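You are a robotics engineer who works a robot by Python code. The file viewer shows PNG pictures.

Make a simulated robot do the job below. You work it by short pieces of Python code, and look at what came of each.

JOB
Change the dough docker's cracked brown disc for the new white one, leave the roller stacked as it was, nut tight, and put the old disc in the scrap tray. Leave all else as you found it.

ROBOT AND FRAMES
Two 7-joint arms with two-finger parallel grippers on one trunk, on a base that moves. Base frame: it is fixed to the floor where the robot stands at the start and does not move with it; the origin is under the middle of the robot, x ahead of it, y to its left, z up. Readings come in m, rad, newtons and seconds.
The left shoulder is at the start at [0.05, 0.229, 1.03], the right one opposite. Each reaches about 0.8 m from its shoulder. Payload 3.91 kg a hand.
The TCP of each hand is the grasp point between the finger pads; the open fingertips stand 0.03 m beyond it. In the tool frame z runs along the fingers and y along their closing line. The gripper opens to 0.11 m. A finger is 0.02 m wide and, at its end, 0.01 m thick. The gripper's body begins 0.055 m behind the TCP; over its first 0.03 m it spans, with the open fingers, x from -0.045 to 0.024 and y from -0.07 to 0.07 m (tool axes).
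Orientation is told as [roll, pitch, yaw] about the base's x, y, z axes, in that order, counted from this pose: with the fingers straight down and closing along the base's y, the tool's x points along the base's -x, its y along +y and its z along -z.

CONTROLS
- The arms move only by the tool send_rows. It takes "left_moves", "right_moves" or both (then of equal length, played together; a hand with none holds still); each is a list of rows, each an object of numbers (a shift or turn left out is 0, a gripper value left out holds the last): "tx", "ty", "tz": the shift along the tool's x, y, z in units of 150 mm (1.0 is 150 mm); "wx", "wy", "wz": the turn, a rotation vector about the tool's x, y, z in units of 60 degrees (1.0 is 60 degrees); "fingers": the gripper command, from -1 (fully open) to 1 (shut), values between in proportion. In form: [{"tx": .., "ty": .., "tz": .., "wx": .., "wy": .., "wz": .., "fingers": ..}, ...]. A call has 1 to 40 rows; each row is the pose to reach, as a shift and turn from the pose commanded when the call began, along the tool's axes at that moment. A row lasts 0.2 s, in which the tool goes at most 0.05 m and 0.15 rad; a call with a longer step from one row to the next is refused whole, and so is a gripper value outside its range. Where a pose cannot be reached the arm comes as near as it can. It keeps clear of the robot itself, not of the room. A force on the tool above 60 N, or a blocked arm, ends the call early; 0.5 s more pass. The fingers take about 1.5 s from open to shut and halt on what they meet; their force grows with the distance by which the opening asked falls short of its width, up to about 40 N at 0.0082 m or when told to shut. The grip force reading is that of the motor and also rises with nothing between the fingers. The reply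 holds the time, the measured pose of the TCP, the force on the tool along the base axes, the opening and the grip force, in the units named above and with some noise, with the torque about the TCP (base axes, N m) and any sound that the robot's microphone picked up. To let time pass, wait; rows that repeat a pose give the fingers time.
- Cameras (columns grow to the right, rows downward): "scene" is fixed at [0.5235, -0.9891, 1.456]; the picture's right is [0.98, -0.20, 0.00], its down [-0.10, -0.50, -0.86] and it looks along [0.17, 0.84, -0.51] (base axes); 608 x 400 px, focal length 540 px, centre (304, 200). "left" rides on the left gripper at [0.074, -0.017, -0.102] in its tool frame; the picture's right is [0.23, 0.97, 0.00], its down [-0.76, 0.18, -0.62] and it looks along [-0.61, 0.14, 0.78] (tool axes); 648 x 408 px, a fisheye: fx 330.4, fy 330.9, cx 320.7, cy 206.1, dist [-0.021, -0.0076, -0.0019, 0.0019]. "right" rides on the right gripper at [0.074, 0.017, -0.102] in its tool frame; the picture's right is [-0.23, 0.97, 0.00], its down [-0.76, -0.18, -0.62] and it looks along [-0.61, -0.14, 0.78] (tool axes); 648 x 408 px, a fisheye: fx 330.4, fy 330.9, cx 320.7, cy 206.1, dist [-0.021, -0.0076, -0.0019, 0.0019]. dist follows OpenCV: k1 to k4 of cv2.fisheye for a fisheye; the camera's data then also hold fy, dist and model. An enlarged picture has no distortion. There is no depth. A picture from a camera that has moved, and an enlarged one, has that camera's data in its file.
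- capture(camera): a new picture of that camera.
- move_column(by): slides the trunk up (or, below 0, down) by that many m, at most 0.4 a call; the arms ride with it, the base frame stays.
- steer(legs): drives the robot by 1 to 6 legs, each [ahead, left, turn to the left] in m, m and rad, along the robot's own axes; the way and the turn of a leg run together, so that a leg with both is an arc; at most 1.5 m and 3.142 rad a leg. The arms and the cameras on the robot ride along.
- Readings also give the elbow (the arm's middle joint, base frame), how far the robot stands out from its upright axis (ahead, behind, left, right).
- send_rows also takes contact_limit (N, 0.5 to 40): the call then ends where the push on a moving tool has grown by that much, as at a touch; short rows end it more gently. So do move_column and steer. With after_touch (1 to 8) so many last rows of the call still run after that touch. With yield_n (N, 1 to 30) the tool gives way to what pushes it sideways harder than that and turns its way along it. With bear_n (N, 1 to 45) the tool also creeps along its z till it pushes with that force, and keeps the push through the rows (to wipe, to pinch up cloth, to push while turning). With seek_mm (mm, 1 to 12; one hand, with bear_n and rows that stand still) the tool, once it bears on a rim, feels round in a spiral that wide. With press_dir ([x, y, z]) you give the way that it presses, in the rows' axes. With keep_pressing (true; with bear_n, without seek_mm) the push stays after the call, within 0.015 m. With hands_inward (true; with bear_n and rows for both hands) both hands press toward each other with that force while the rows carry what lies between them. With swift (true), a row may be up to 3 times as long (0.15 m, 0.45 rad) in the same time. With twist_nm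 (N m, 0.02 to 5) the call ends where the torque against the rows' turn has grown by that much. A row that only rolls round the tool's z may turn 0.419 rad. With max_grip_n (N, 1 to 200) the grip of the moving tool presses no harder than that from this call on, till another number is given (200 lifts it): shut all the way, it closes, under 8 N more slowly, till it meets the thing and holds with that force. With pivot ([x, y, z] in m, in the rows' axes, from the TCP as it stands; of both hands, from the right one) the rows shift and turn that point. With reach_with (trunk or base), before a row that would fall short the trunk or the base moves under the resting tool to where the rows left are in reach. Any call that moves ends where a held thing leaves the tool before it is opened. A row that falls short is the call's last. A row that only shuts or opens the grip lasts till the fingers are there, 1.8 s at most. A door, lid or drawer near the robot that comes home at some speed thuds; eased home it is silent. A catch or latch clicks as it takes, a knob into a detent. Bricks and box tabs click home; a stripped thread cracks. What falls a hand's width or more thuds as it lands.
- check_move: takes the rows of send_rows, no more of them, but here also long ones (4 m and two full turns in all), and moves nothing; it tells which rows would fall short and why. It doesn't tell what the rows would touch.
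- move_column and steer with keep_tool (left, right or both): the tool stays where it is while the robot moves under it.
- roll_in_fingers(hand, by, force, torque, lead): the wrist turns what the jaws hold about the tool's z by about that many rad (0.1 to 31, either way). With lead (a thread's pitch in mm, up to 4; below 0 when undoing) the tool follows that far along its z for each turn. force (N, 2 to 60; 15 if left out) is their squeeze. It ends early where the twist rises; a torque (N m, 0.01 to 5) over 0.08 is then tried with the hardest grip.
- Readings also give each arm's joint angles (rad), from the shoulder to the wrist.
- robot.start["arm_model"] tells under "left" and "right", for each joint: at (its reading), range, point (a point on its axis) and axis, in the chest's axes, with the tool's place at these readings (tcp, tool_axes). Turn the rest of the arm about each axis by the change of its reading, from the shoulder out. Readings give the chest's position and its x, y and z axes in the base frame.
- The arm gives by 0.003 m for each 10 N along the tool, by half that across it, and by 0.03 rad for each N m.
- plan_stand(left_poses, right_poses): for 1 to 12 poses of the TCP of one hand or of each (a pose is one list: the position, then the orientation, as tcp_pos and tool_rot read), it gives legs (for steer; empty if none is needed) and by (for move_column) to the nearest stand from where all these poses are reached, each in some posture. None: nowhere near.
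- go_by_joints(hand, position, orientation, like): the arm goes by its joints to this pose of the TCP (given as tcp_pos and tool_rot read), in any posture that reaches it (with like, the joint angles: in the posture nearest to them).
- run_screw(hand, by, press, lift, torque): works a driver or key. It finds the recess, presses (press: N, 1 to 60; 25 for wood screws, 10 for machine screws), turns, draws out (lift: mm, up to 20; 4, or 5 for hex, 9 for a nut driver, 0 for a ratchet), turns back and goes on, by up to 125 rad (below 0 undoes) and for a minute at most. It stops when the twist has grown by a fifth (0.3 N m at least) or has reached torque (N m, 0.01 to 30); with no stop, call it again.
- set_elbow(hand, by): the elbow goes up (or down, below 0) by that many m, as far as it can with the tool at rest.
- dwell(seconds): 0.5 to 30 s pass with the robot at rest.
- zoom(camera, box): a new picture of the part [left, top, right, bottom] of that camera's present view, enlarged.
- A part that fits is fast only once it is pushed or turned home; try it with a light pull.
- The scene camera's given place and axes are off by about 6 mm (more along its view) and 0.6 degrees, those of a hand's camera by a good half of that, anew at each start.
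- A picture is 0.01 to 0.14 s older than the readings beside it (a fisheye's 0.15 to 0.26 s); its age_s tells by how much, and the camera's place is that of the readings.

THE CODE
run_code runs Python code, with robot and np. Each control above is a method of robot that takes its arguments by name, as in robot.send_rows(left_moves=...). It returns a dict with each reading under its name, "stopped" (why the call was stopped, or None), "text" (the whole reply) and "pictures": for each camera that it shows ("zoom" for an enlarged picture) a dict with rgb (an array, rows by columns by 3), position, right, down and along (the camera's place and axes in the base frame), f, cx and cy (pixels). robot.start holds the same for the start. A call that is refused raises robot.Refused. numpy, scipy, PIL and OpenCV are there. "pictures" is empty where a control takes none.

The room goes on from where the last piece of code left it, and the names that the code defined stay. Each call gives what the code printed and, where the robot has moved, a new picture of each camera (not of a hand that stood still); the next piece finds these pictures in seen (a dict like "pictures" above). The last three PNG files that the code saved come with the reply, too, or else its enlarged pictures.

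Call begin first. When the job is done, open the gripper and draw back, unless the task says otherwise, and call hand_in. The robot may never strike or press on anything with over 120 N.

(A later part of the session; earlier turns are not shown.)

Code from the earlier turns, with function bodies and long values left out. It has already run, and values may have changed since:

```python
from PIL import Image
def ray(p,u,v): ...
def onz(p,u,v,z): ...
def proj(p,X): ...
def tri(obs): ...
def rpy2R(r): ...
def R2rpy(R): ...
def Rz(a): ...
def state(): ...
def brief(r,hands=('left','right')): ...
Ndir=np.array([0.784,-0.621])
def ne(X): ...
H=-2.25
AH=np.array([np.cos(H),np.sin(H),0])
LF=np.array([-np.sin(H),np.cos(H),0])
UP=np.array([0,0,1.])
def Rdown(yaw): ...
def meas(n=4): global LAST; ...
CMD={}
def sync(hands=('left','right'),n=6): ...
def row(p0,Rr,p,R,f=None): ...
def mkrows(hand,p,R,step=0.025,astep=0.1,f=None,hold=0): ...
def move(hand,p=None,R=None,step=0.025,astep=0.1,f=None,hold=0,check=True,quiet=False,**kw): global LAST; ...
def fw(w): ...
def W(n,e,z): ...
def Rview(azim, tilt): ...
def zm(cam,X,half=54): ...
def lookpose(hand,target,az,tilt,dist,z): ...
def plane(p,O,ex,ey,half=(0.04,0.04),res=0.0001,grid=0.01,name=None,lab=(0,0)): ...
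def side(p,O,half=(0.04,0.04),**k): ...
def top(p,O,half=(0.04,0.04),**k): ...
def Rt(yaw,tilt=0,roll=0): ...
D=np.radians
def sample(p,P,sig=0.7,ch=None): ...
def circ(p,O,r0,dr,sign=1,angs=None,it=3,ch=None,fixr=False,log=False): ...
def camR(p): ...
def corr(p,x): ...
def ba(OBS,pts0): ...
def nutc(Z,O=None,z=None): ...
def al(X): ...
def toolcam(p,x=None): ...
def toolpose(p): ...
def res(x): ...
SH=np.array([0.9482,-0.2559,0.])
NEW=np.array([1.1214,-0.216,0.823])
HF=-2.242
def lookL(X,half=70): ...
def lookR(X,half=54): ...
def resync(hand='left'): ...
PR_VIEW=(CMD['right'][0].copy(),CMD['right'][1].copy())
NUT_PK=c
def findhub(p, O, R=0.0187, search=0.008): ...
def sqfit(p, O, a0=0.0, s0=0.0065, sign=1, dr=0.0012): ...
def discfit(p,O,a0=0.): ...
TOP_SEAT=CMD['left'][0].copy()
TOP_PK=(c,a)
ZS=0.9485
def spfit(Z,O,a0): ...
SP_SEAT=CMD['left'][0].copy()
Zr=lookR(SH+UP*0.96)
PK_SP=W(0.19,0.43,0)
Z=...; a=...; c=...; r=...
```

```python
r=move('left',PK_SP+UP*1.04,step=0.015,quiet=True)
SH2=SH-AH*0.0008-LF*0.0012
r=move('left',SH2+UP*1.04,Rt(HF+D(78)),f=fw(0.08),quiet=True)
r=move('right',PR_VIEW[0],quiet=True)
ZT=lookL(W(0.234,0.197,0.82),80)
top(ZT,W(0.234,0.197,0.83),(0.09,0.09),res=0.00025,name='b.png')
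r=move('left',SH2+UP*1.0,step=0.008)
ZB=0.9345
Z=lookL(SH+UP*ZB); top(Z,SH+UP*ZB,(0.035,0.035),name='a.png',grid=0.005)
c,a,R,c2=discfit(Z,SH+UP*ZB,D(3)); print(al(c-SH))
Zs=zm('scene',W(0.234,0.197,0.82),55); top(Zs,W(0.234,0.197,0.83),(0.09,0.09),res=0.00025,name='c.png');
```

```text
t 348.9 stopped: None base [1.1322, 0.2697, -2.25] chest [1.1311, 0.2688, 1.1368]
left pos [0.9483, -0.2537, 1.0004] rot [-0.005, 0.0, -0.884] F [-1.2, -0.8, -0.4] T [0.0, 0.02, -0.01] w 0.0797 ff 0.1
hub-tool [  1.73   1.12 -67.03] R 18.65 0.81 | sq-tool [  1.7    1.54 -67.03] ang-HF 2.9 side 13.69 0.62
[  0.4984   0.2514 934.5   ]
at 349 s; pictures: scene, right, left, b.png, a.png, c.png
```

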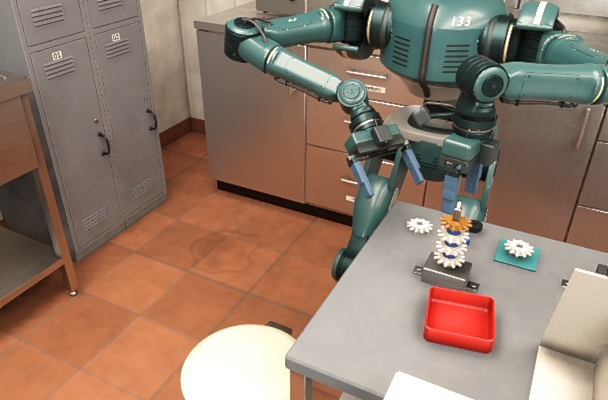

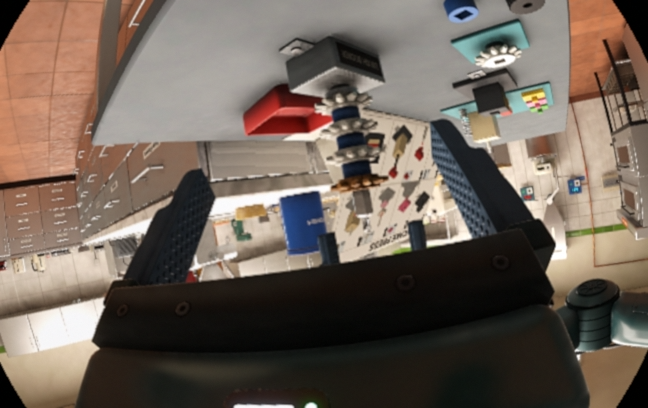

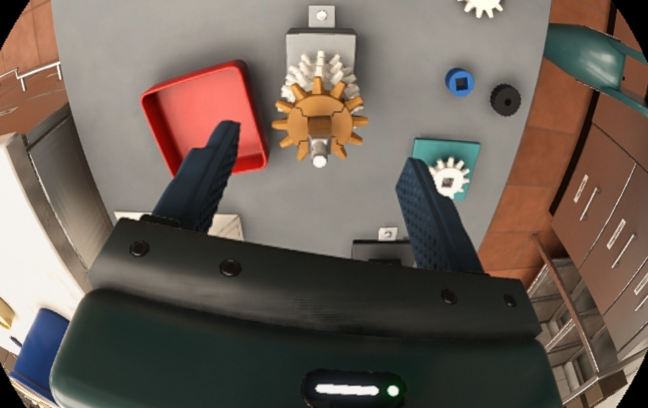

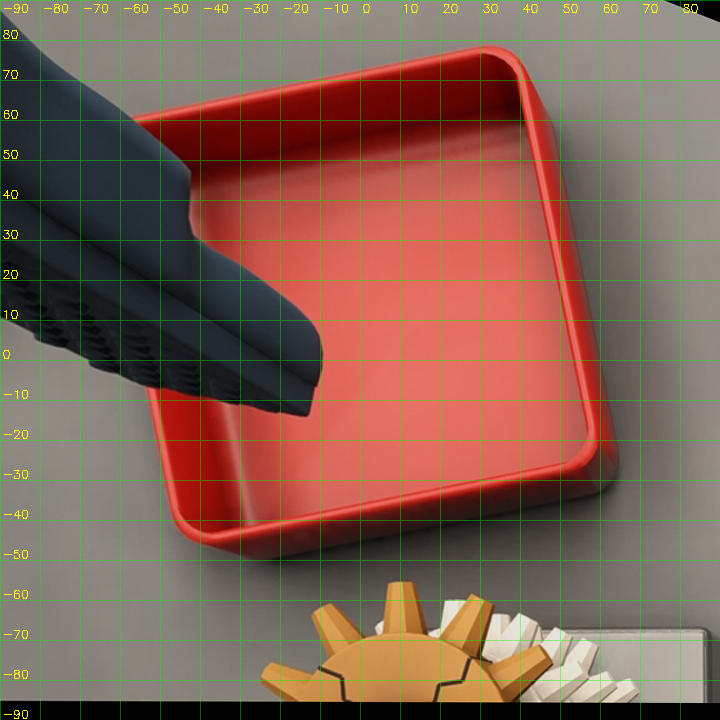

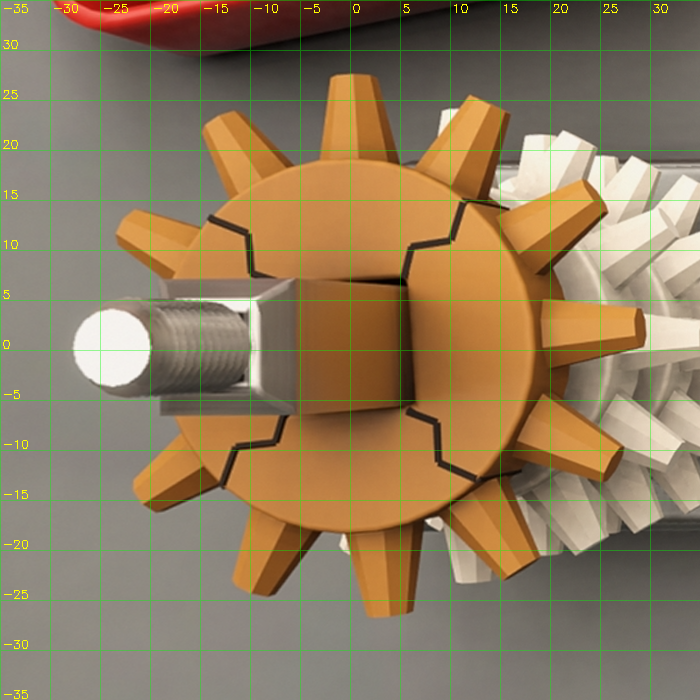

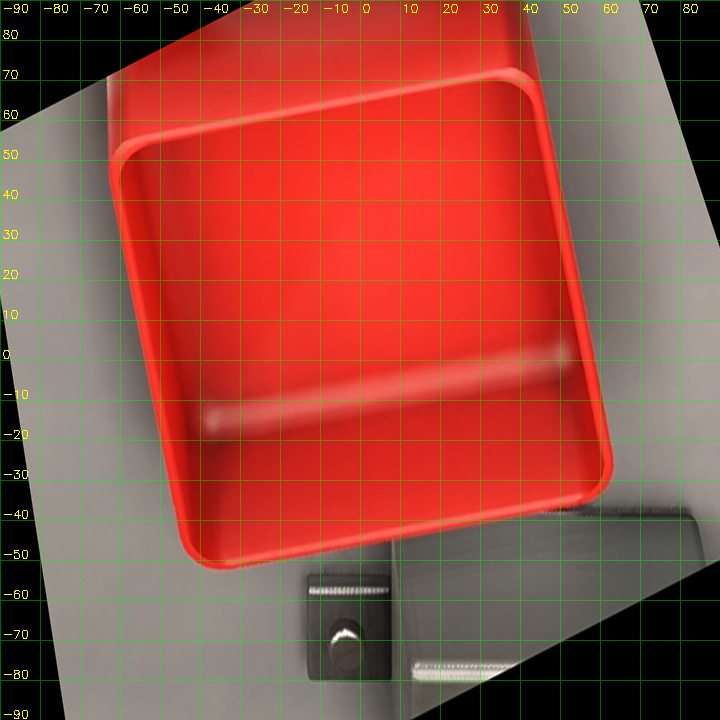

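```python
r=move('left',CMD['left'][0]*[1,1,0]+AH*0.0013+LF*0.0003+UP*0.953,Rt(HF+D(77.9)),step=0.004,contact_limit=5)
Z=lookL(SH+UP*ZB,75); c,a,R,c2=discfit(Z,SH+UP*ZB,D(3)); print(al(c-SH))
Zr=lookR(SH+UP*0.94); side(Zr,SH+UP*0.94,(0.05,0.035),grid=0.005,name='a.png');
```

```text
t 352.1 stopped: None base [1.1322, 0.2697, -2.25] chest [1.131, 0.2687, 1.1368]
left pos [0.9464, -0.2553, 0.953] rot [-0.004, 0.0, -0.884] F [-0.5, -0.3, -0.1] T [-0.02, 0.0, -0.02] w 0.0797 ff 0.1
hub-tool [  0.07  -0.08 -18.53] R 18.39 0.8 | sq-tool [  0.05   0.2  -18.53] ang-HF 3.2 side 13.36 0.69
[  0.0028  -1.7113 934.5   ]
at 353 s; pictures: scene, left, a.png
```

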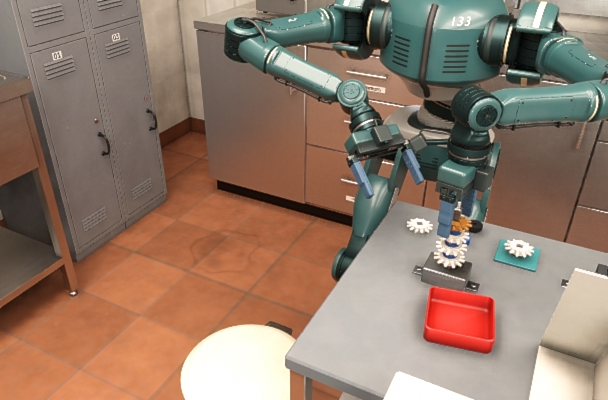

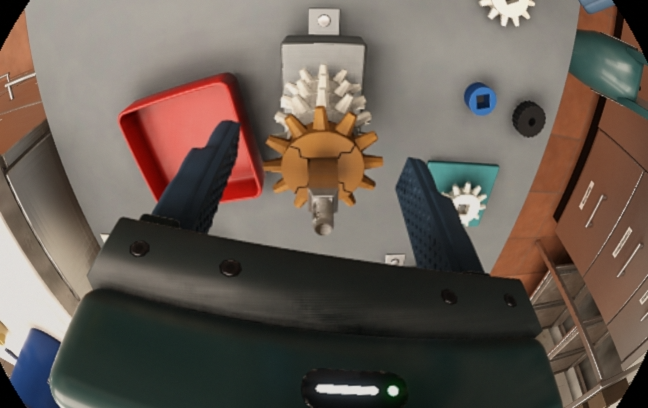

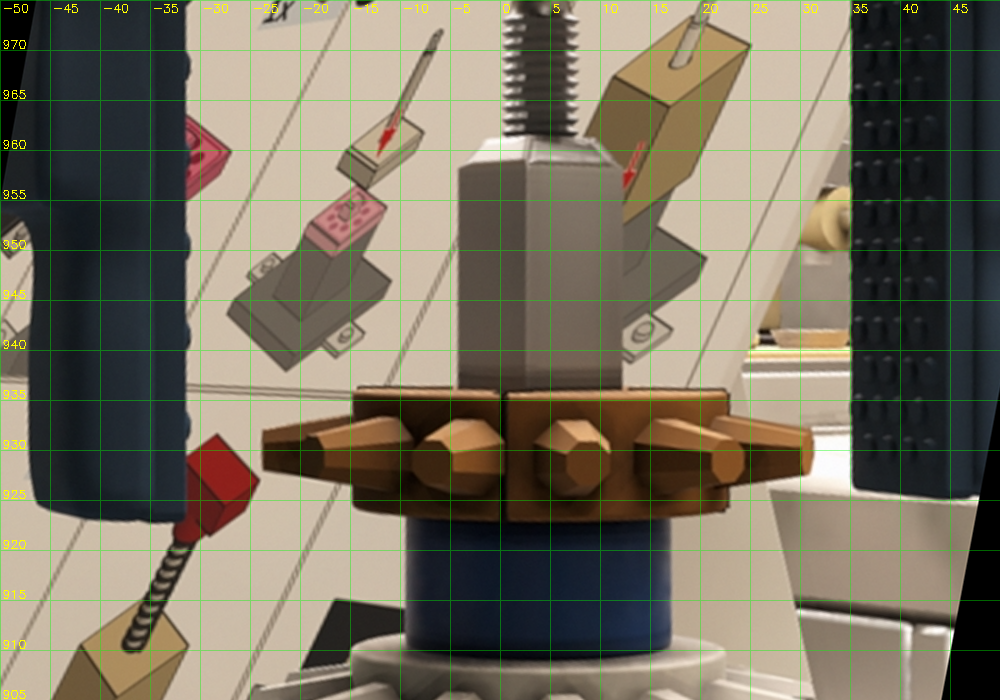

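```python
r=move('left',f=fw(0.062),hold=3,quiet=True)
r=move('left',f=1,hold=8,max_grip_n=14)
BR_SEAT=CMD['left'][0].copy()
r=move('left',R=Rt(HF+D(75)),astep=0.03,hold=2)
ZL_BRGRIP=lookL(SH+UP*ZB,75); discfit(ZL_BRGRIP,SH+UP*ZB,D(0))
LIFT=[]
for dz in (0.012,0.014,0.014,0.016):
    r=move('left',CMD['left'][0]+UP*dz,step=0.002,contact_limit=5)
    if r['stopped']: break
    LIFT.append((CMD['left'][0].copy(),lookL(SH+UP*(ZB+0.02),85)))
Zr=lookR(SH+UP*0.955,70); side(Zr,SH+UP*0.955,(0.05,0.045),grid=0.005,name='a.png');
```

```text
t 357.3 stopped: None base [1.1322, 0.2697, -2.25] chest [1.131, 0.2688, 1.1368]
left pos [0.9467, -0.2549, 0.9535] rot [-0.004, 0.0, -0.884] F [1.1, 0.1, -0.5] T [0.02, 0.0, 0.0] w 0.0545 ff 11.4
t 358.2 stopped: None base [1.1322, 0.2697, -2.25] chest [1.1311, 0.2689, 1.1369]
left pos [0.9458, -0.2569, 0.9537] rot [-0.005, -0.001, -0.939] F [1.0, -0.1, 1.4] T [0.0, -0.02, 0.01] w 0.0545 ff 11.9
hub-tool [  0.33   0.47 -19.56] R 18.5 0.81 | sq-tool [  0.46   0.82 -19.56] ang-HF -0.0 side 13.44 0.74
t 360.5 stopped: None base [1.1322, 0.2697, -2.25] chest [1.1309, 0.2685, 1.1368]
left pos [0.9473, -0.2553, 0.9664] rot [-0.005, -0.001, -0.937] F [-0.9, -1.3, -1.5] T [-0.05, 0.03, 0.01] w 0.0545 ff 11.6
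t 362.9 stopped: None base [1.1322, 0.2697, -2.25] chest [1.131, 0.2687, 1.1368]
left pos [0.9477, -0.2553, 0.9777] rot [-0.003, -0.001, -0.937] F [-0.1, 0.5, -0.2] T [0.01, 0.01, 0.0] w 0.0545 ff 11.4
t 365.4 stopped: None base [1.1322, 0.2697, -2.25] chest [1.131, 0.2687, 1.1368]
left pos [0.9476, -0.2562, 0.9938] rot [-0.003, -0.001, -0.937] F [-0.1, -0.5, -0.7] T [-0.01, 0.01, 0.02] w 0.0545 ff 12.0
t 367.9 stopped: None base [1.1322, 0.2697, -2.25] chest [1.131, 0.2687, 1.1368]
left pos [0.9469, -0.255, 1.0097] rot [-0.003, -0.001, -0.937] F [-0.1, 0.3, -0.4] T [-0.01, 0.03, 0.01] w 0.0545 ff 11.3
at 368 s; pictures: scene, left, a.png
```

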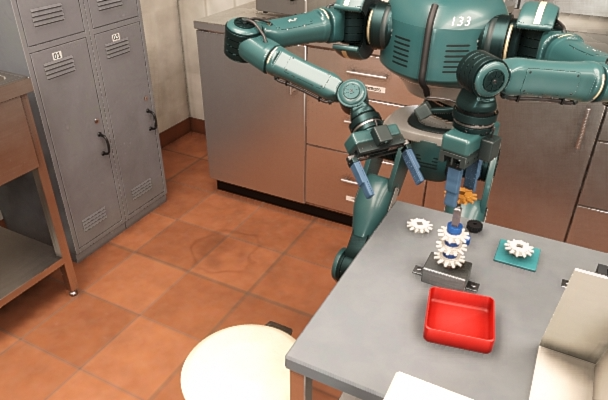

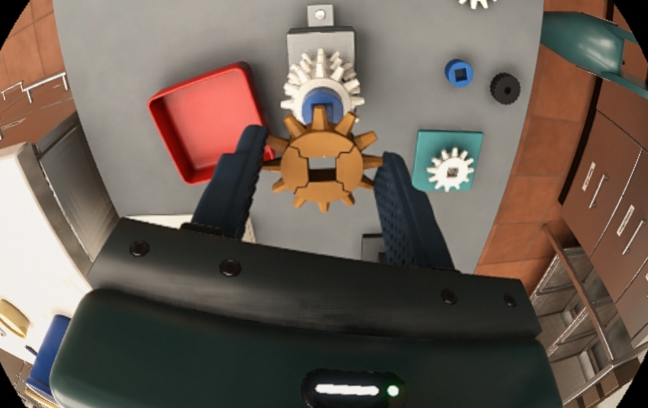

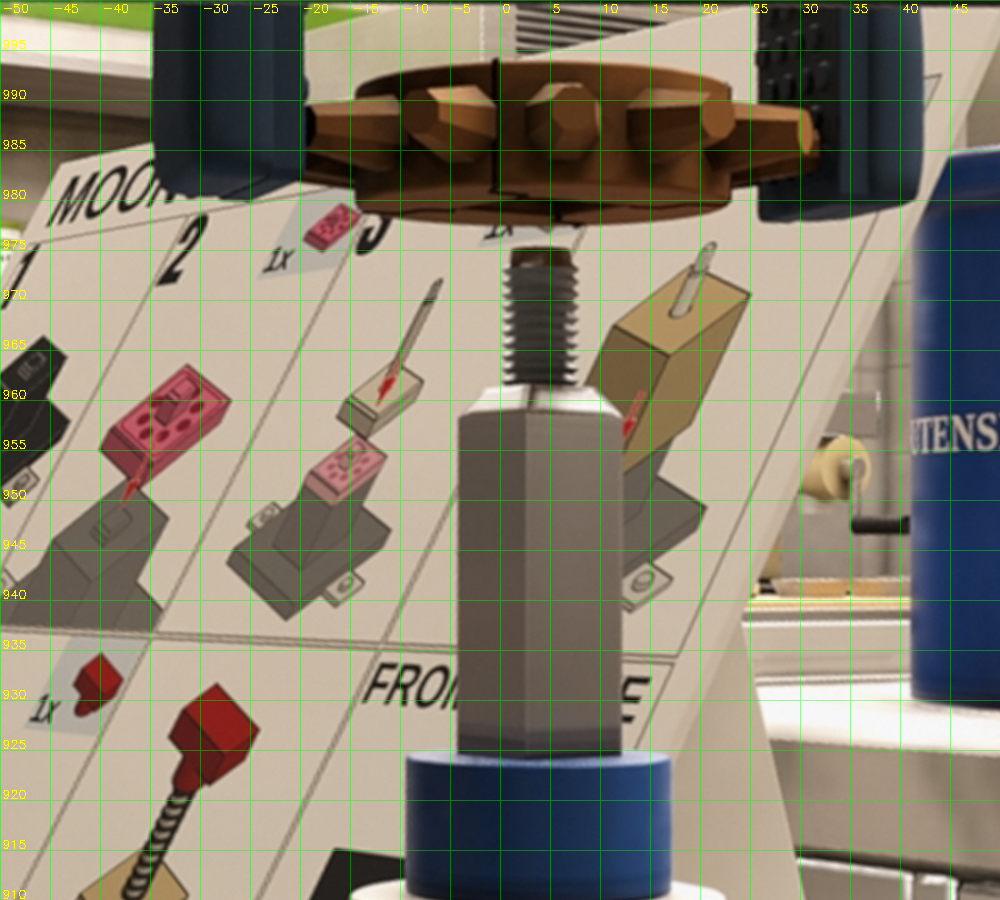

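```python
r=move('left',CMD['left'][0]*[1,1,0]+UP*1.04,step=0.008,quiet=True)
TR=W(0.234,0.197,0)+AH*0.014+LF*0.003; YT=H+D(191)
r=move('left',TR+UP*1.04,Rt(YT),step=0.015); print(r['left_joint angles'],r['left_elbow'],ne(r['left_elbow']))
print(robot.check_move(left_moves=mkrows('left',TR+UP*0.832,Rt(YT),step=0.01))['text'])
r=move('left',TR+UP*0.95,step=0.008,contact_limit=5); print(r['left_joint angles'],r['left_elbow'],ne(r['left_elbow']))
ZT=lookL(TR+UP*0.83,110); top(ZT,TR+UP*0.835,(0.08,0.08),res=0.00025,name='a.png');
```

```text
t 374.3 stopped: None base [1.1322, 0.2698, -2.25] chest [1.131, 0.2688, 1.1368]
left pos [0.9192, -0.3728, 1.042] rot [0.0, 0.002, 1.08] F [-1.6, 0.3, -0.5] T [-0.02, 0.03, 0.01] w 0.0545 ff 11.2
[1.712, 0.326, -1.506, 0.63, -1.581, 1.744, 0.497] [1.1538, -0.1939, 1.1801] [0.309 0.47 ]
every row is in reach
t 378.4 stopped: None base [1.1322, 0.2697, -2.25] chest [1.1311, 0.2687, 1.1368]
left pos [0.9194, -0.373, 0.9518] rot [-0.002, 0.004, 1.08] F [0.7, 0.7, 0.7] T [0.02, 0.01, 0.01] w 0.0545 ff 11.7
[1.564, 0.375, -1.527, 0.73, -1.609, 1.593, 0.543] [1.1645, -0.2005, 1.1364] [0.322 0.471]
at 379 s; pictures: scene, left, a.png
```

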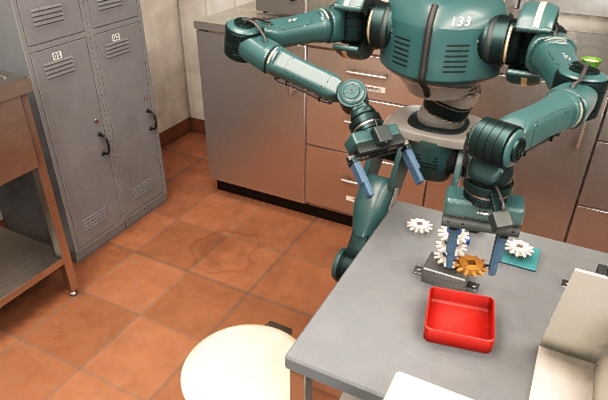

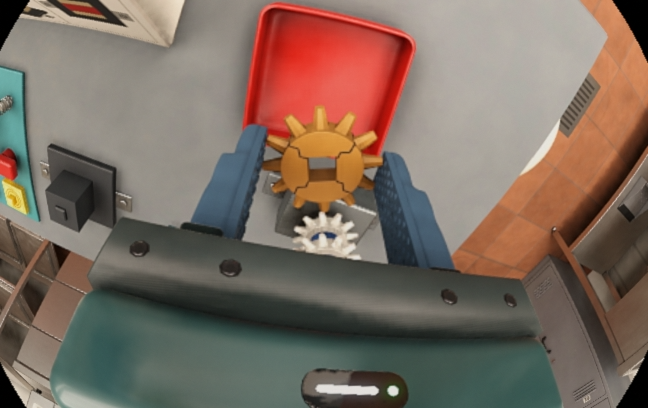

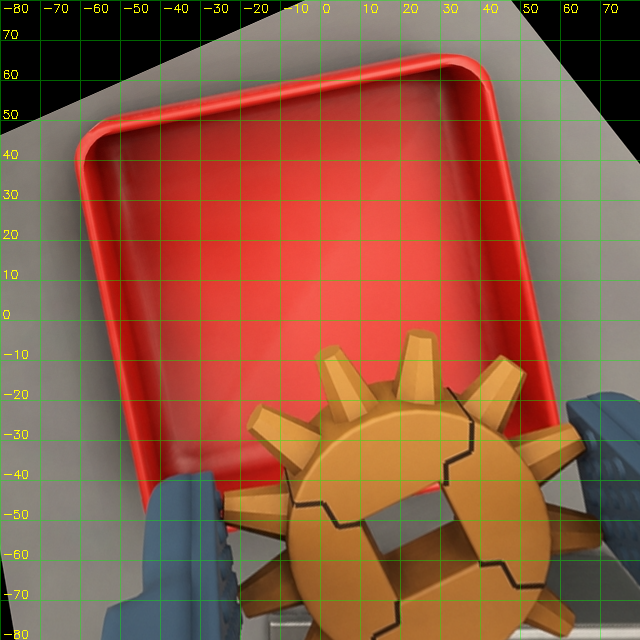

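```python
dT=np.array([np.cos(H+D(11)),np.sin(H+D(11)),0])
TR2=TR+dT*0.011
print(robot.check_move(left_moves=mkrows('left',TR2+UP*0.83,Rt(YT),step=0.01))['text'])
r=move('left',TR2+UP*0.88,step=0.005,contact_limit=4); print(r['left_joint angles'],r['left_elbow'],ne(r['left_elbow']))
ZT=lookL(TR+UP*0.83,130); top(ZT,TR2+UP*0.835,(0.08,0.08),res=0.00025,name='a.png');
Zr=lookR(SH+UP*0.92,130); side(Zr,SH+UP*0.92,(0.16,0.12),res=0.0004,grid=0.05,name='b.png');
```

```text
every row is in reach
t 382.2 stopped: None base [1.1322, 0.2697, -2.25] chest [1.131, 0.2687, 1.1368]
left pos [0.9152, -0.3832, 0.8816] rot [-0.005, 0.002, 1.078] F [0.5, -0.1, -0.9] T [0.04, 0.0, 0.0] w 0.0545 ff 11.3
[1.454, 0.283, -1.541, 0.536, -1.627, 1.471, 0.442] [1.1397, -0.1908, 1.1046] [0.296 0.463]
at 383 s; pictures: scene, left, a.png, b.png
```

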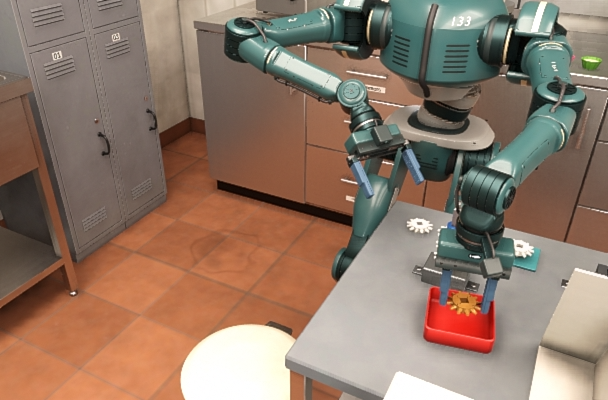

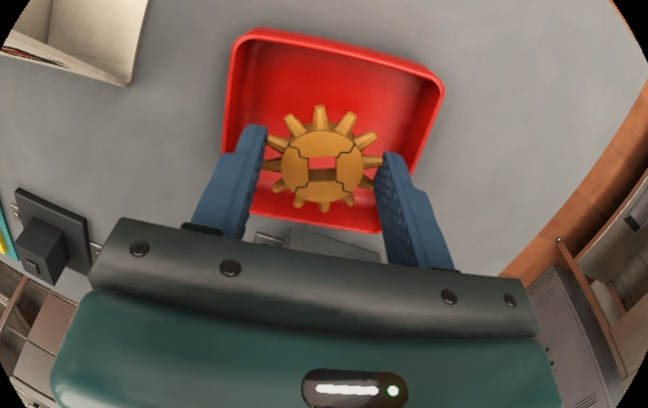

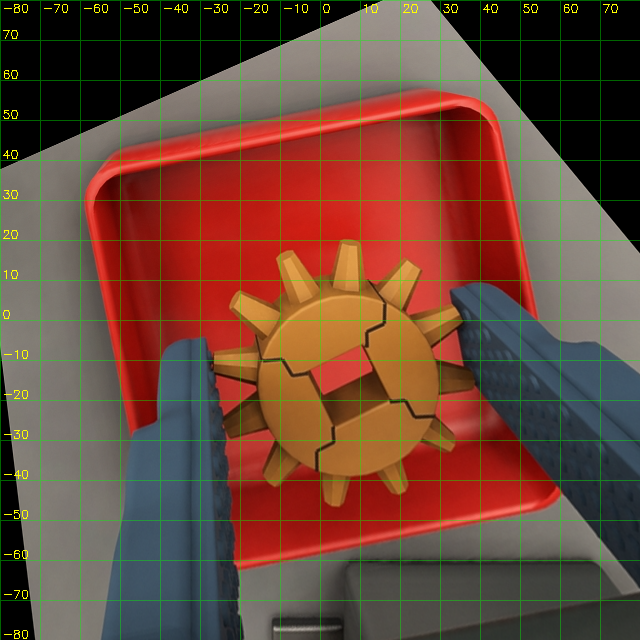

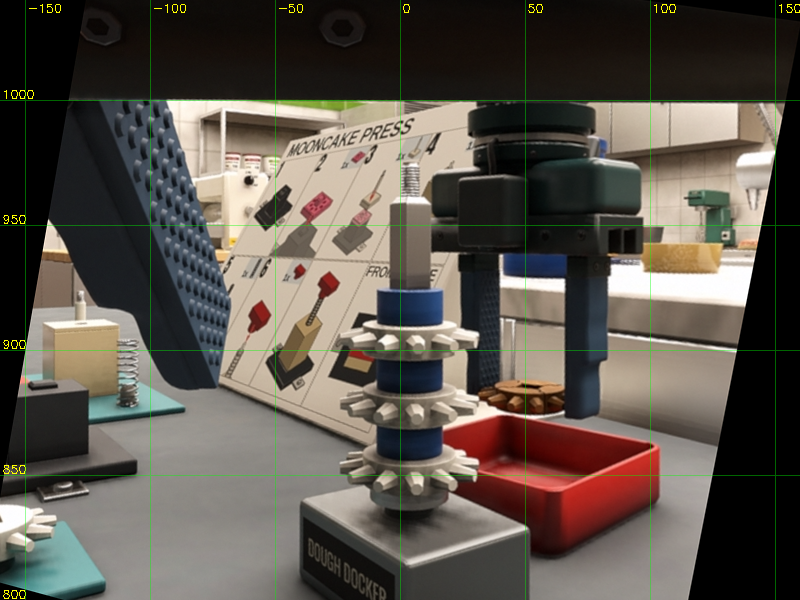

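```python
r=move('left',TR2-LF*0.001+UP*0.845,step=0.003,contact_limit=3)
if not r['stopped']:
    r=move('left',TR2-LF*0.001+UP*0.828,step=0.001,contact_limit=2.5)
print(r['left_joint angles'])
ZT=lookL(TR2+UP*0.82,130)
```

```text
t 385.6 stopped: None base [1.1322, 0.2697, -2.25] chest [1.131, 0.2687, 1.1368]
left pos [0.9123, -0.3824, 0.847] rot [-0.005, 0.004, 1.078] F [0.8, -0.3, 0.1] T [0.0, 0.01, -0.02] w 0.0545 ff 11.5
!! resynced stopped in row 15 (left hand): the force on the tool changed by as much as was asked; the commanded pose now lies on the row's line, as far along as the tool got
t 389.2 stopped: stopped in row 15 (left hand): the force on the tool changed by as much as was asked; the commanded pose now lies on the row's line, as far along as the tool got base [1.1322, 0.2697, -2.25] chest [1.131, 0.2688, 1.1368]
left pos [0.9139, -0.3834, 0.8333] rot [-0.005, 0.004, 1.078] F [0.1, 0.2, -0.4] T [0.02, -0.01, 0.01] w 0.0545 ff 11.2
[1.381, 0.208, -1.545, 0.386, -1.63, 1.391, 0.368]
at 390 s; pictures: scene, left, 517_zoom.png
```

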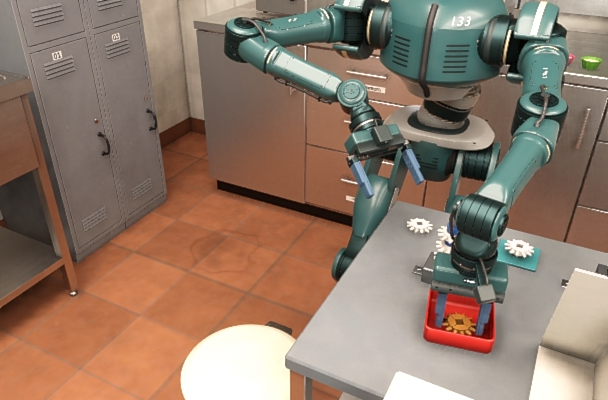

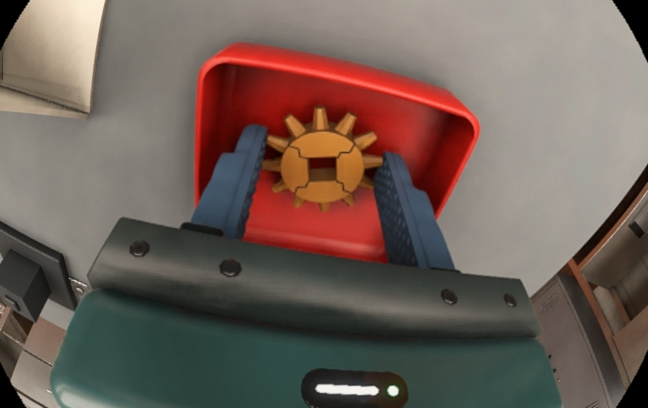

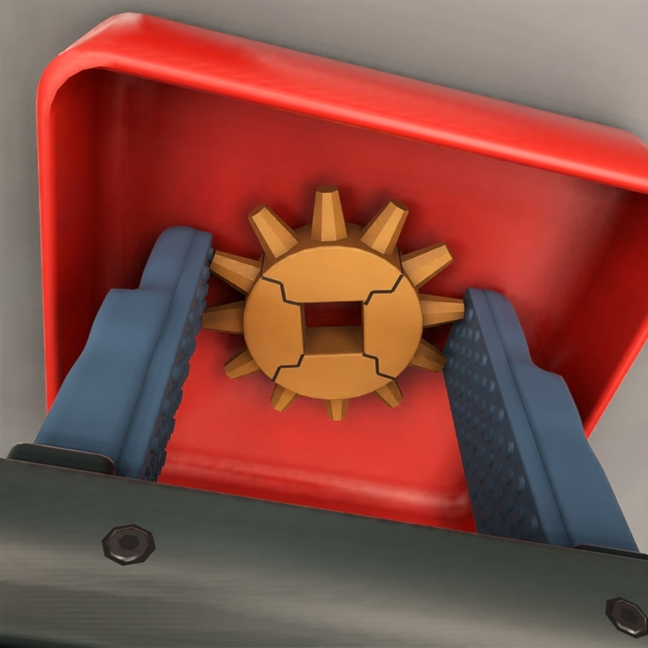

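```python
r=move('left',f=fw(0.062),hold=5)
r=move('left',CMD['left'][0]+UP*0.05,step=0.004,contact_limit=4,quiet=True)
r=move('left',TR+UP*1.04,step=0.012)
ZT=lookL(TR+UP*0.82,70)
r=move('left',NEW*[1,1,0]+UP*1.04,Rt(HF-D(15)+D(100)),quiet=True)
r=move('left',NEW*[1,1,0]+UP*1.0,Rt(HF-D(15)),f=fw(0.078),quiet=True)
r=move('left',NEW*[1,1,0]+UP*0.89,step=0.01); print(r['left_joint angles'],r['left_elbow'],ne(r['left_elbow']))
Z=lookL(NEW,70); c,a,R,c2=discfit(Z,NEW,D(-1)); print(al(c-NEW))
```

```text
t 391.2 stopped: None base [1.1322, 0.2697, -2.25] chest [1.131, 0.2687, 1.1368]
left pos [0.9132, -0.3832, 0.8332] rot [-0.005, 0.004, 1.078] F [0.7, 0.2, -0.9] T [0.03, 0.01, 0.01] w 0.0626 ff 0.1
t 397.5 stopped: None base [1.1322, 0.2698, -2.25] chest [1.131, 0.2687, 1.1368]
left pos [0.9206, -0.3733, 1.041] rot [-0.003, 0.002, 1.078] F [0.2, 0.2, 0.4] T [-0.02, -0.02, 0.01] w 0.0626 ff 0.0
t 408.7 stopped: None base [1.1322, 0.2697, -2.25] chest [1.1315, 0.2706, 1.1424]
left pos [1.1207, -0.2149, 0.891] rot [-0.006, -0.002, -2.502] F [-0.7, 0.7, 0.4] T [0.01, 0.0, 0.01] w 0.0784 ff 0.1
[1.274, 1.206, -1.438, 2.063, -1.728, 1.487, -2.539] [1.4213, -0.184, 1.1072] [0.513 0.643]
hub-tool [  1.02  -0.47 -67.02] R 18.74 0.97 | sq-tool [  1.    -0.48 -67.02] ang-HF -0.0 side 12.95 1.0
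[-0.2928  0.0822  0.    ]
at 409 s; pictures: scene, left, 527_zoom.png, 536_zoom.png
```

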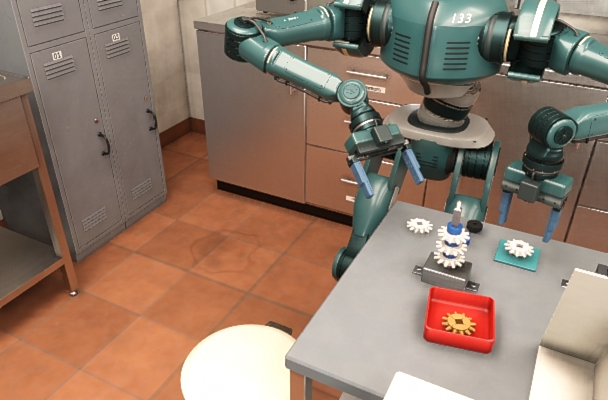

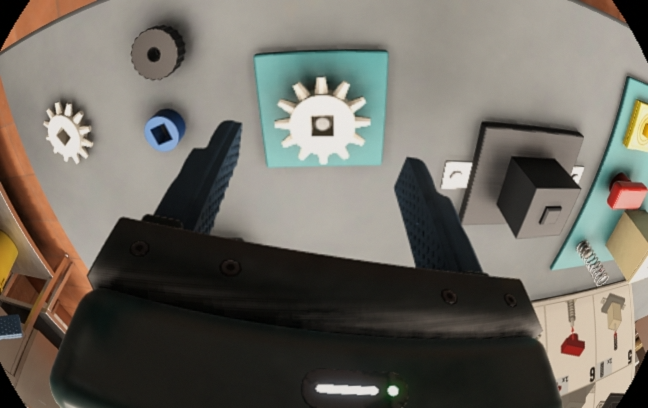

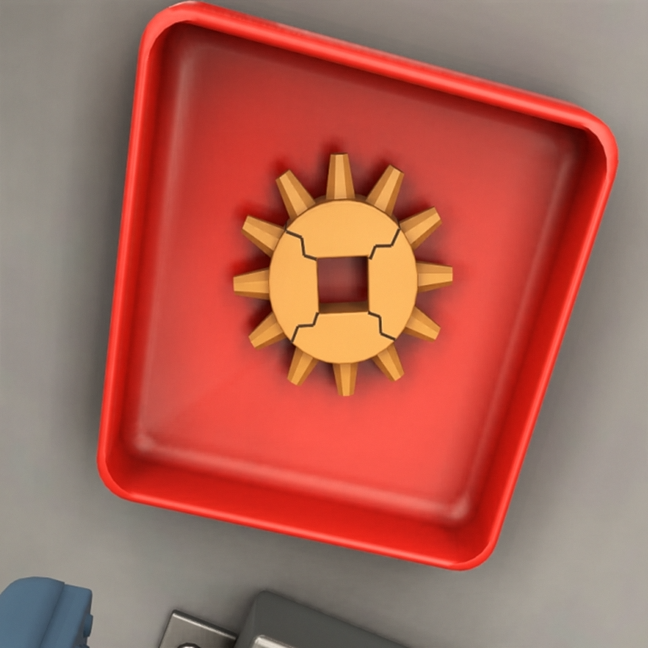

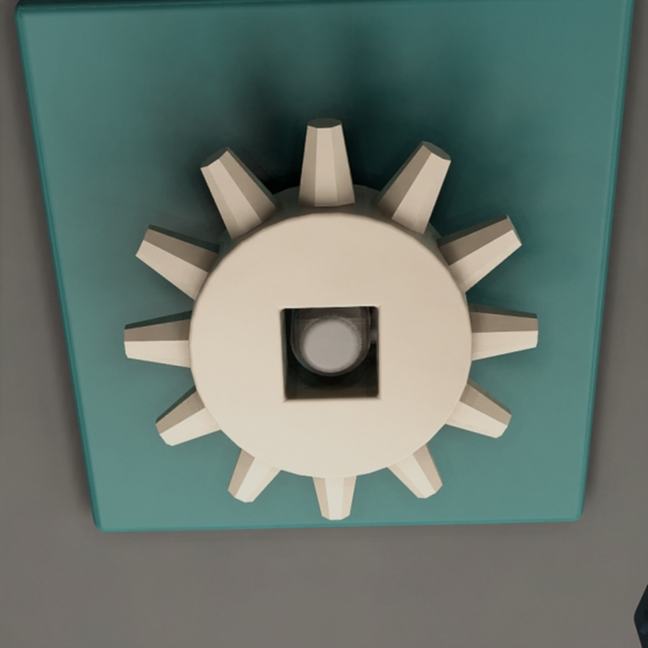

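```python
def scalefix(Z,c,R,Rtrue): return Z['position']+(c-Z['position'])*Rtrue/R
cc=scalefix(Z,c,R,0.0184); print(cc,al(cc-Z['tp']))
r=move('left',CMD['left'][0]+(cc-Z['tp'])+UP*0.0185,Rt(a-D(15)),step=0.004,contact_limit=5)
Z=lookL(cc,75); c,a,R,c2=discfit(Z,cc,D(0)); cc=scalefix(Z,c,R,0.0184); print(cc,al(cc-Z['tp']),np.degrees(R2rpy(Z['tR'])[2]-a))
Zr=lookR(cc,60); side(Zr,cc,(0.06,0.04),res=0.00015,grid=0.005,name='a.png');
```

```text
[ 1.1226 -0.2147  0.8261] [ -0.3969  -0.4335 -63.9354]
t 412.0 stopped: None base [1.1322, 0.2697, -2.25] chest [1.1314, 0.2706, 1.1424]
left pos [1.1206, -0.215, 0.8441] rot [-0.006, -0.002, -2.502] F [0.0, -0.3, -0.3] T [0.01, -0.01, -0.02] w 0.0784 ff 0.0
hub-tool [ -0.48   1.24 -18.77] R 18.38 0.91 | sq-tool [ -0.46   1.18 -18.77] ang-HF -0.3 side 12.76 0.99
[ 1.1228 -0.215   0.826 ] [ -0.4064   1.2359 -18.8854] -14.530148173513341
at 412 s; pictures: scene, left, a.png
```

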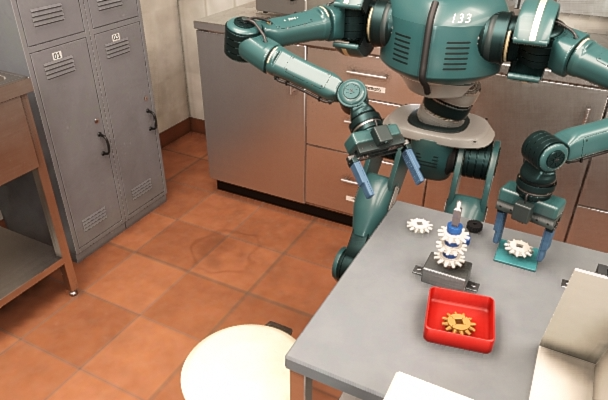

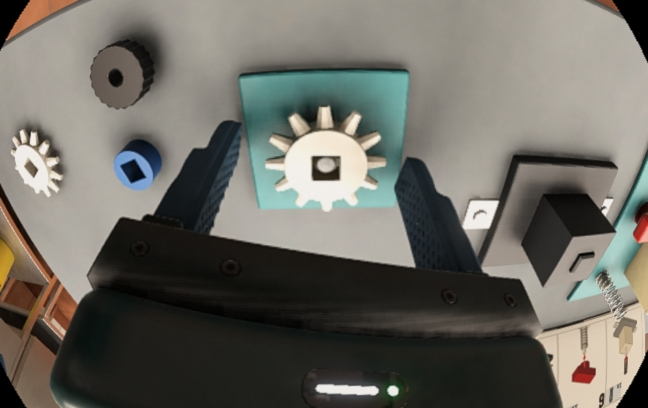

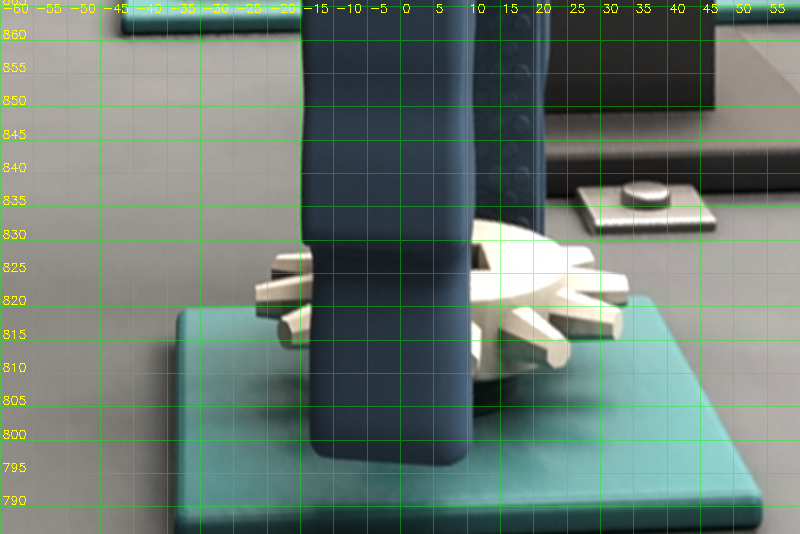

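```python
r=move('left',CMD['left'][0]+LF*0.001-AH*0.0003-UP*0.001,hold=2,quiet=True)
r=move('left',f=fw(0.062),hold=3,quiet=True)
r=move('left',f=1,hold=8,max_grip_n=20)
r=move('left',CMD['left'][0]+UP*0.016,step=0.002,contact_limit=5)
r=move('left',CMD['left'][0]+UP*0.04,step=0.006)
def inhand(kind='disc',zt=-0.018,arel=D(15)):
    p0,Rr=CMD['left']; Z=lookL(p0+UP*zt,70); yw=R2rpy(Z['tR'])[2]; O=Z['tp']+UP*zt
    if kind=='disc': c,a,R,c2=discfit(Z,O,yw+arel-H); cc=scalefix(Z,c,R,0.0184)
    off=Z['tR'].T@(cc-Z['tp']); print('in tool',(off*1000).round(2),'angle rel',np.degrees(a-yw)); return Z,off,a-yw
ZH,OFF,AREL=inhand()
```

```text
t 417.3 stopped: None base [1.1322, 0.2697, -2.25] chest [1.1314, 0.2706, 1.1424]
left pos [1.1206, -0.2148, 0.8444] rot [-0.006, -0.002, -2.502] F [-0.3, -0.3, -0.1] T [0.02, -0.01, -0.02] w 0.0543 ff 18.1
t 419.6 stopped: None base [1.1322, 0.2697, -2.25] chest [1.1314, 0.2706, 1.1424]
left pos [1.1221, -0.2157, 0.8603] rot [-0.005, -0.003, -2.503] F [-0.7, 0.5, -0.5] T [0.0, 0.0, -0.02] w 0.0543 ff 18.1
t 421.5 stopped: None base [1.1322, 0.2698, -2.25] chest [1.1322, 0.2715, 1.1492]
left pos [1.1209, -0.2163, 0.9002] rot [-0.005, -0.003, -2.503] F [-0.2, -1.3, 0.1] T [0.03, -0.03, 0.02] w 0.0543 ff 18.2
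hub-tool [ -0.63  -0.14 -18.  ] R 18.41 0.88 | sq-tool [ -0.59  -0.19 -18.  ] ang-HF 0.2 side 12.86 0.99
in tool [ 0.67 -0.19 17.93] angle rel 15.085848074312995
at 422 s; pictures: scene, left, 558_zoom.png
```

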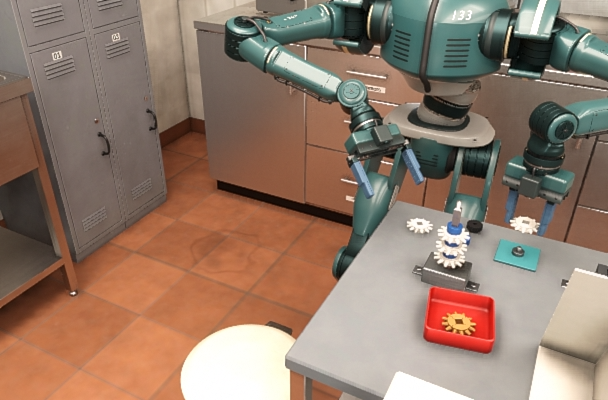

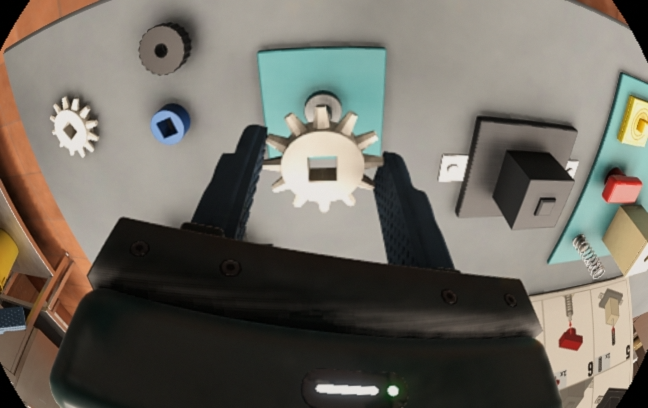

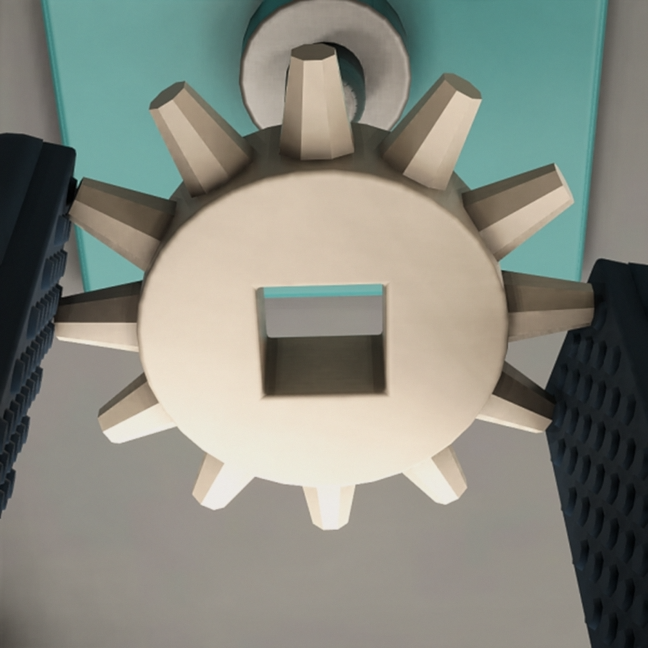

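```python
print([al(p-SH).round(1) for p in (TOP_SEAT,SP_SEAT,BR_SEAT)])
AX=SH-AH*0.0002-LF*0.001
r=move('left',CMD['left'][0]*[1,1,0]+UP*1.045,step=0.015,quiet=True)
YS=HF+D(75); RS=Rt(YS)
tgt=AX-(RS@OFF)*[1,1,0]
r=move('left',tgt+UP*1.045,RS,step=0.015,quiet=True)
r=move('left',tgt+UP*1.009,step=0.004,contact_limit=3)
Z=lookL(SH+UP*(ZB+0.02),85)
Zr=lookR(SH+UP*0.965,54); side(Zr,SH+UP*0.97,(0.05,0.03),grid=0.005,name='a.png')
def rel(Z,z,half=(0.045,0.04),**k): return top(Z,Z['tp']*[1,1,0]+UP*z,half,**k)
Image.fromarray(np.hstack([rel(LIFT[3][1],0.9225,res=0.000125,grid=0.005),rel(Z,0.9225,res=0.000125,grid=0.005)])).save('b.png'); print(LIFT[3][1]['tp'],Z['tp'])
```

```text
[array([  0.1,  -1.6, 979.5]), array([  1.2,  -0.5, 968.3]), array([  0.5,  -0.9, 953. ])]
t 430.3 stopped: None base [1.1322, 0.2697, -2.25] chest [1.1312, 0.2698, 1.1658]
left pos [0.9482, -0.255, 1.0098] rot [-0.002, 0.004, -0.934] F [-0.3, 0.1, -0.3] T [0.02, -0.03, -0.01] w 0.0543 ff 18.1
[ 0.9487 -0.2559  1.0101] [ 0.9487 -0.2565  1.0099]
at 431 s; pictures: scene, left, a.png, b.png
```

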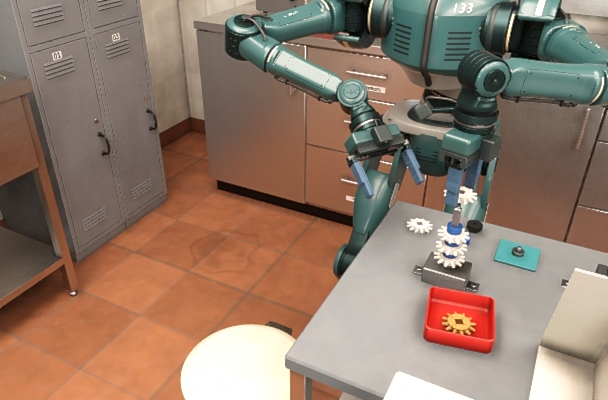

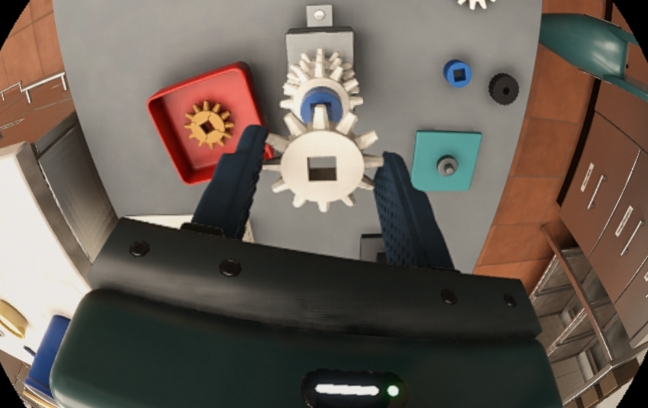

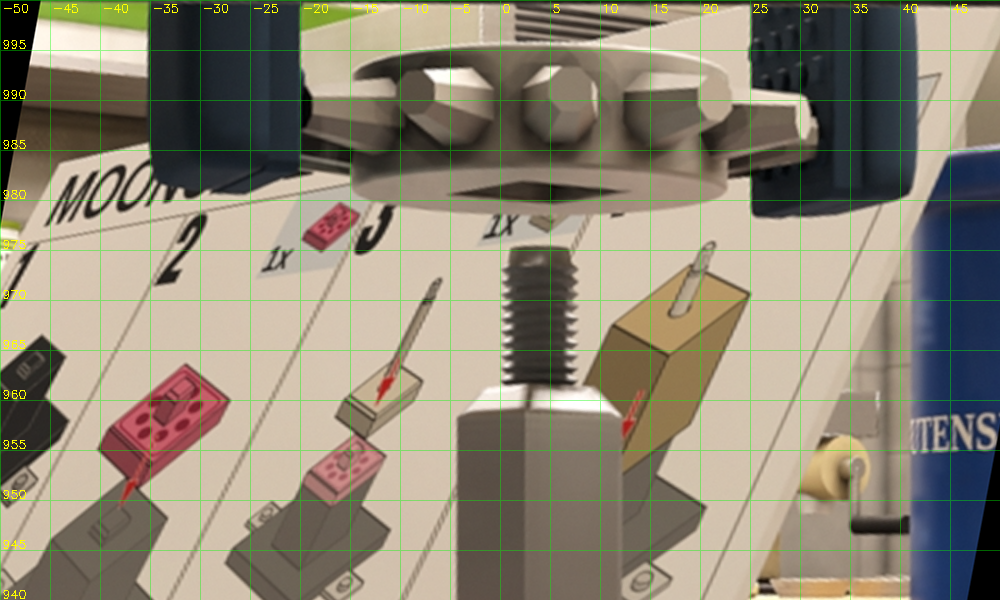

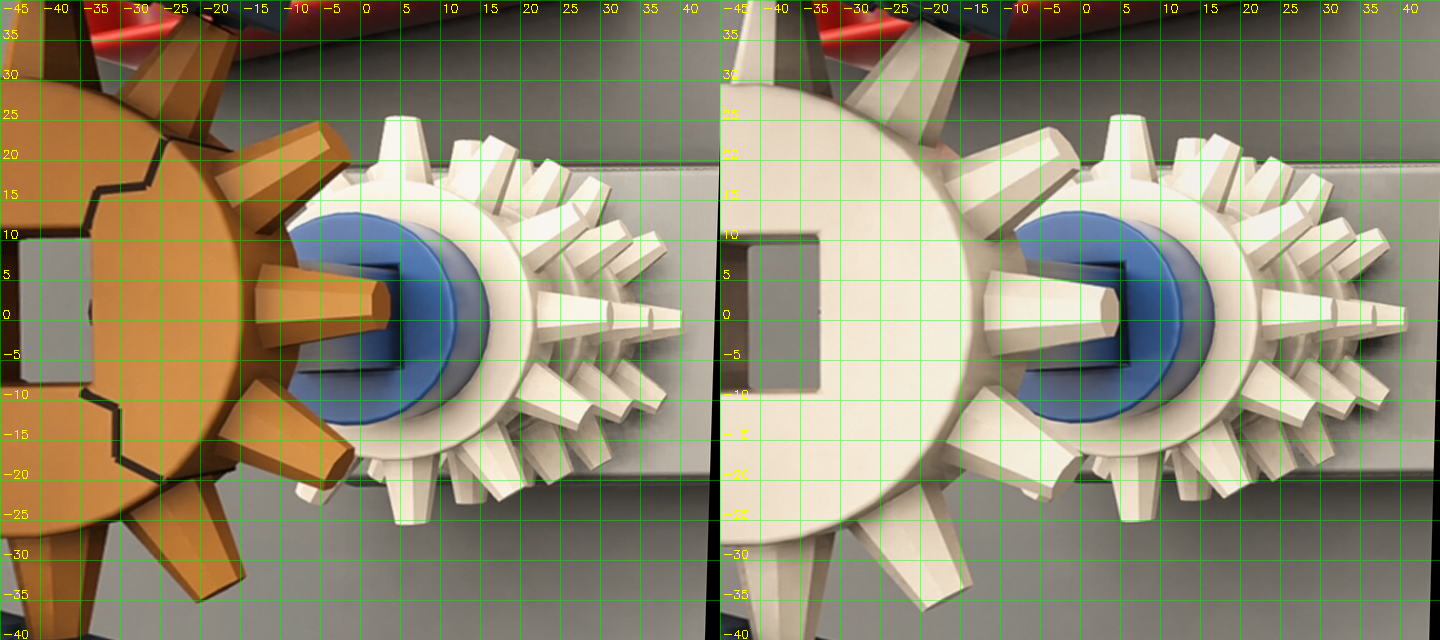

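```python
r=move('left',CMD['left'][0]*[1,1,0]+LF*0.0005+UP*0.993,step=0.002,contact_limit=3)
Z=lookL(SH+UP*0.97,60); rel(Z,Z['tp'][2]-0.018,(0.025,0.025),res=0.00007,grid=0.005,name='b.png')
if not r['stopped']:
    r=move('left',CMD['left'][0]*[1,1,0]+UP*0.978,step=0.001,contact_limit=3)
Zr=lookR(SH+UP*0.95,54); side(Zr,SH+UP*0.95,(0.05,0.035),grid=0.005,name='a.png');
```

```text
t 432.9 stopped: None base [1.1322, 0.2697, -2.25] chest [1.1312, 0.2698, 1.1658]
left pos [0.9491, -0.2568, 0.9953] rot [-0.002, 0.004, -0.934] F [0.2, -0.3, -0.9] T [-0.01, 0.02, 0.0] w 0.0543 ff 18.0
t 436.9 stopped: None base [1.1322, 0.2697, -2.25] chest [1.1312, 0.2698, 1.1658]
left pos [0.9482, -0.2557, 0.9794] rot [-0.002, 0.004, -0.934] F [-0.4, 0.4, 0.7] T [0.06, -0.01, -0.01] w 0.0543 ff 17.9
at 437 s; pictures: scene, left, b.png, a.png
```

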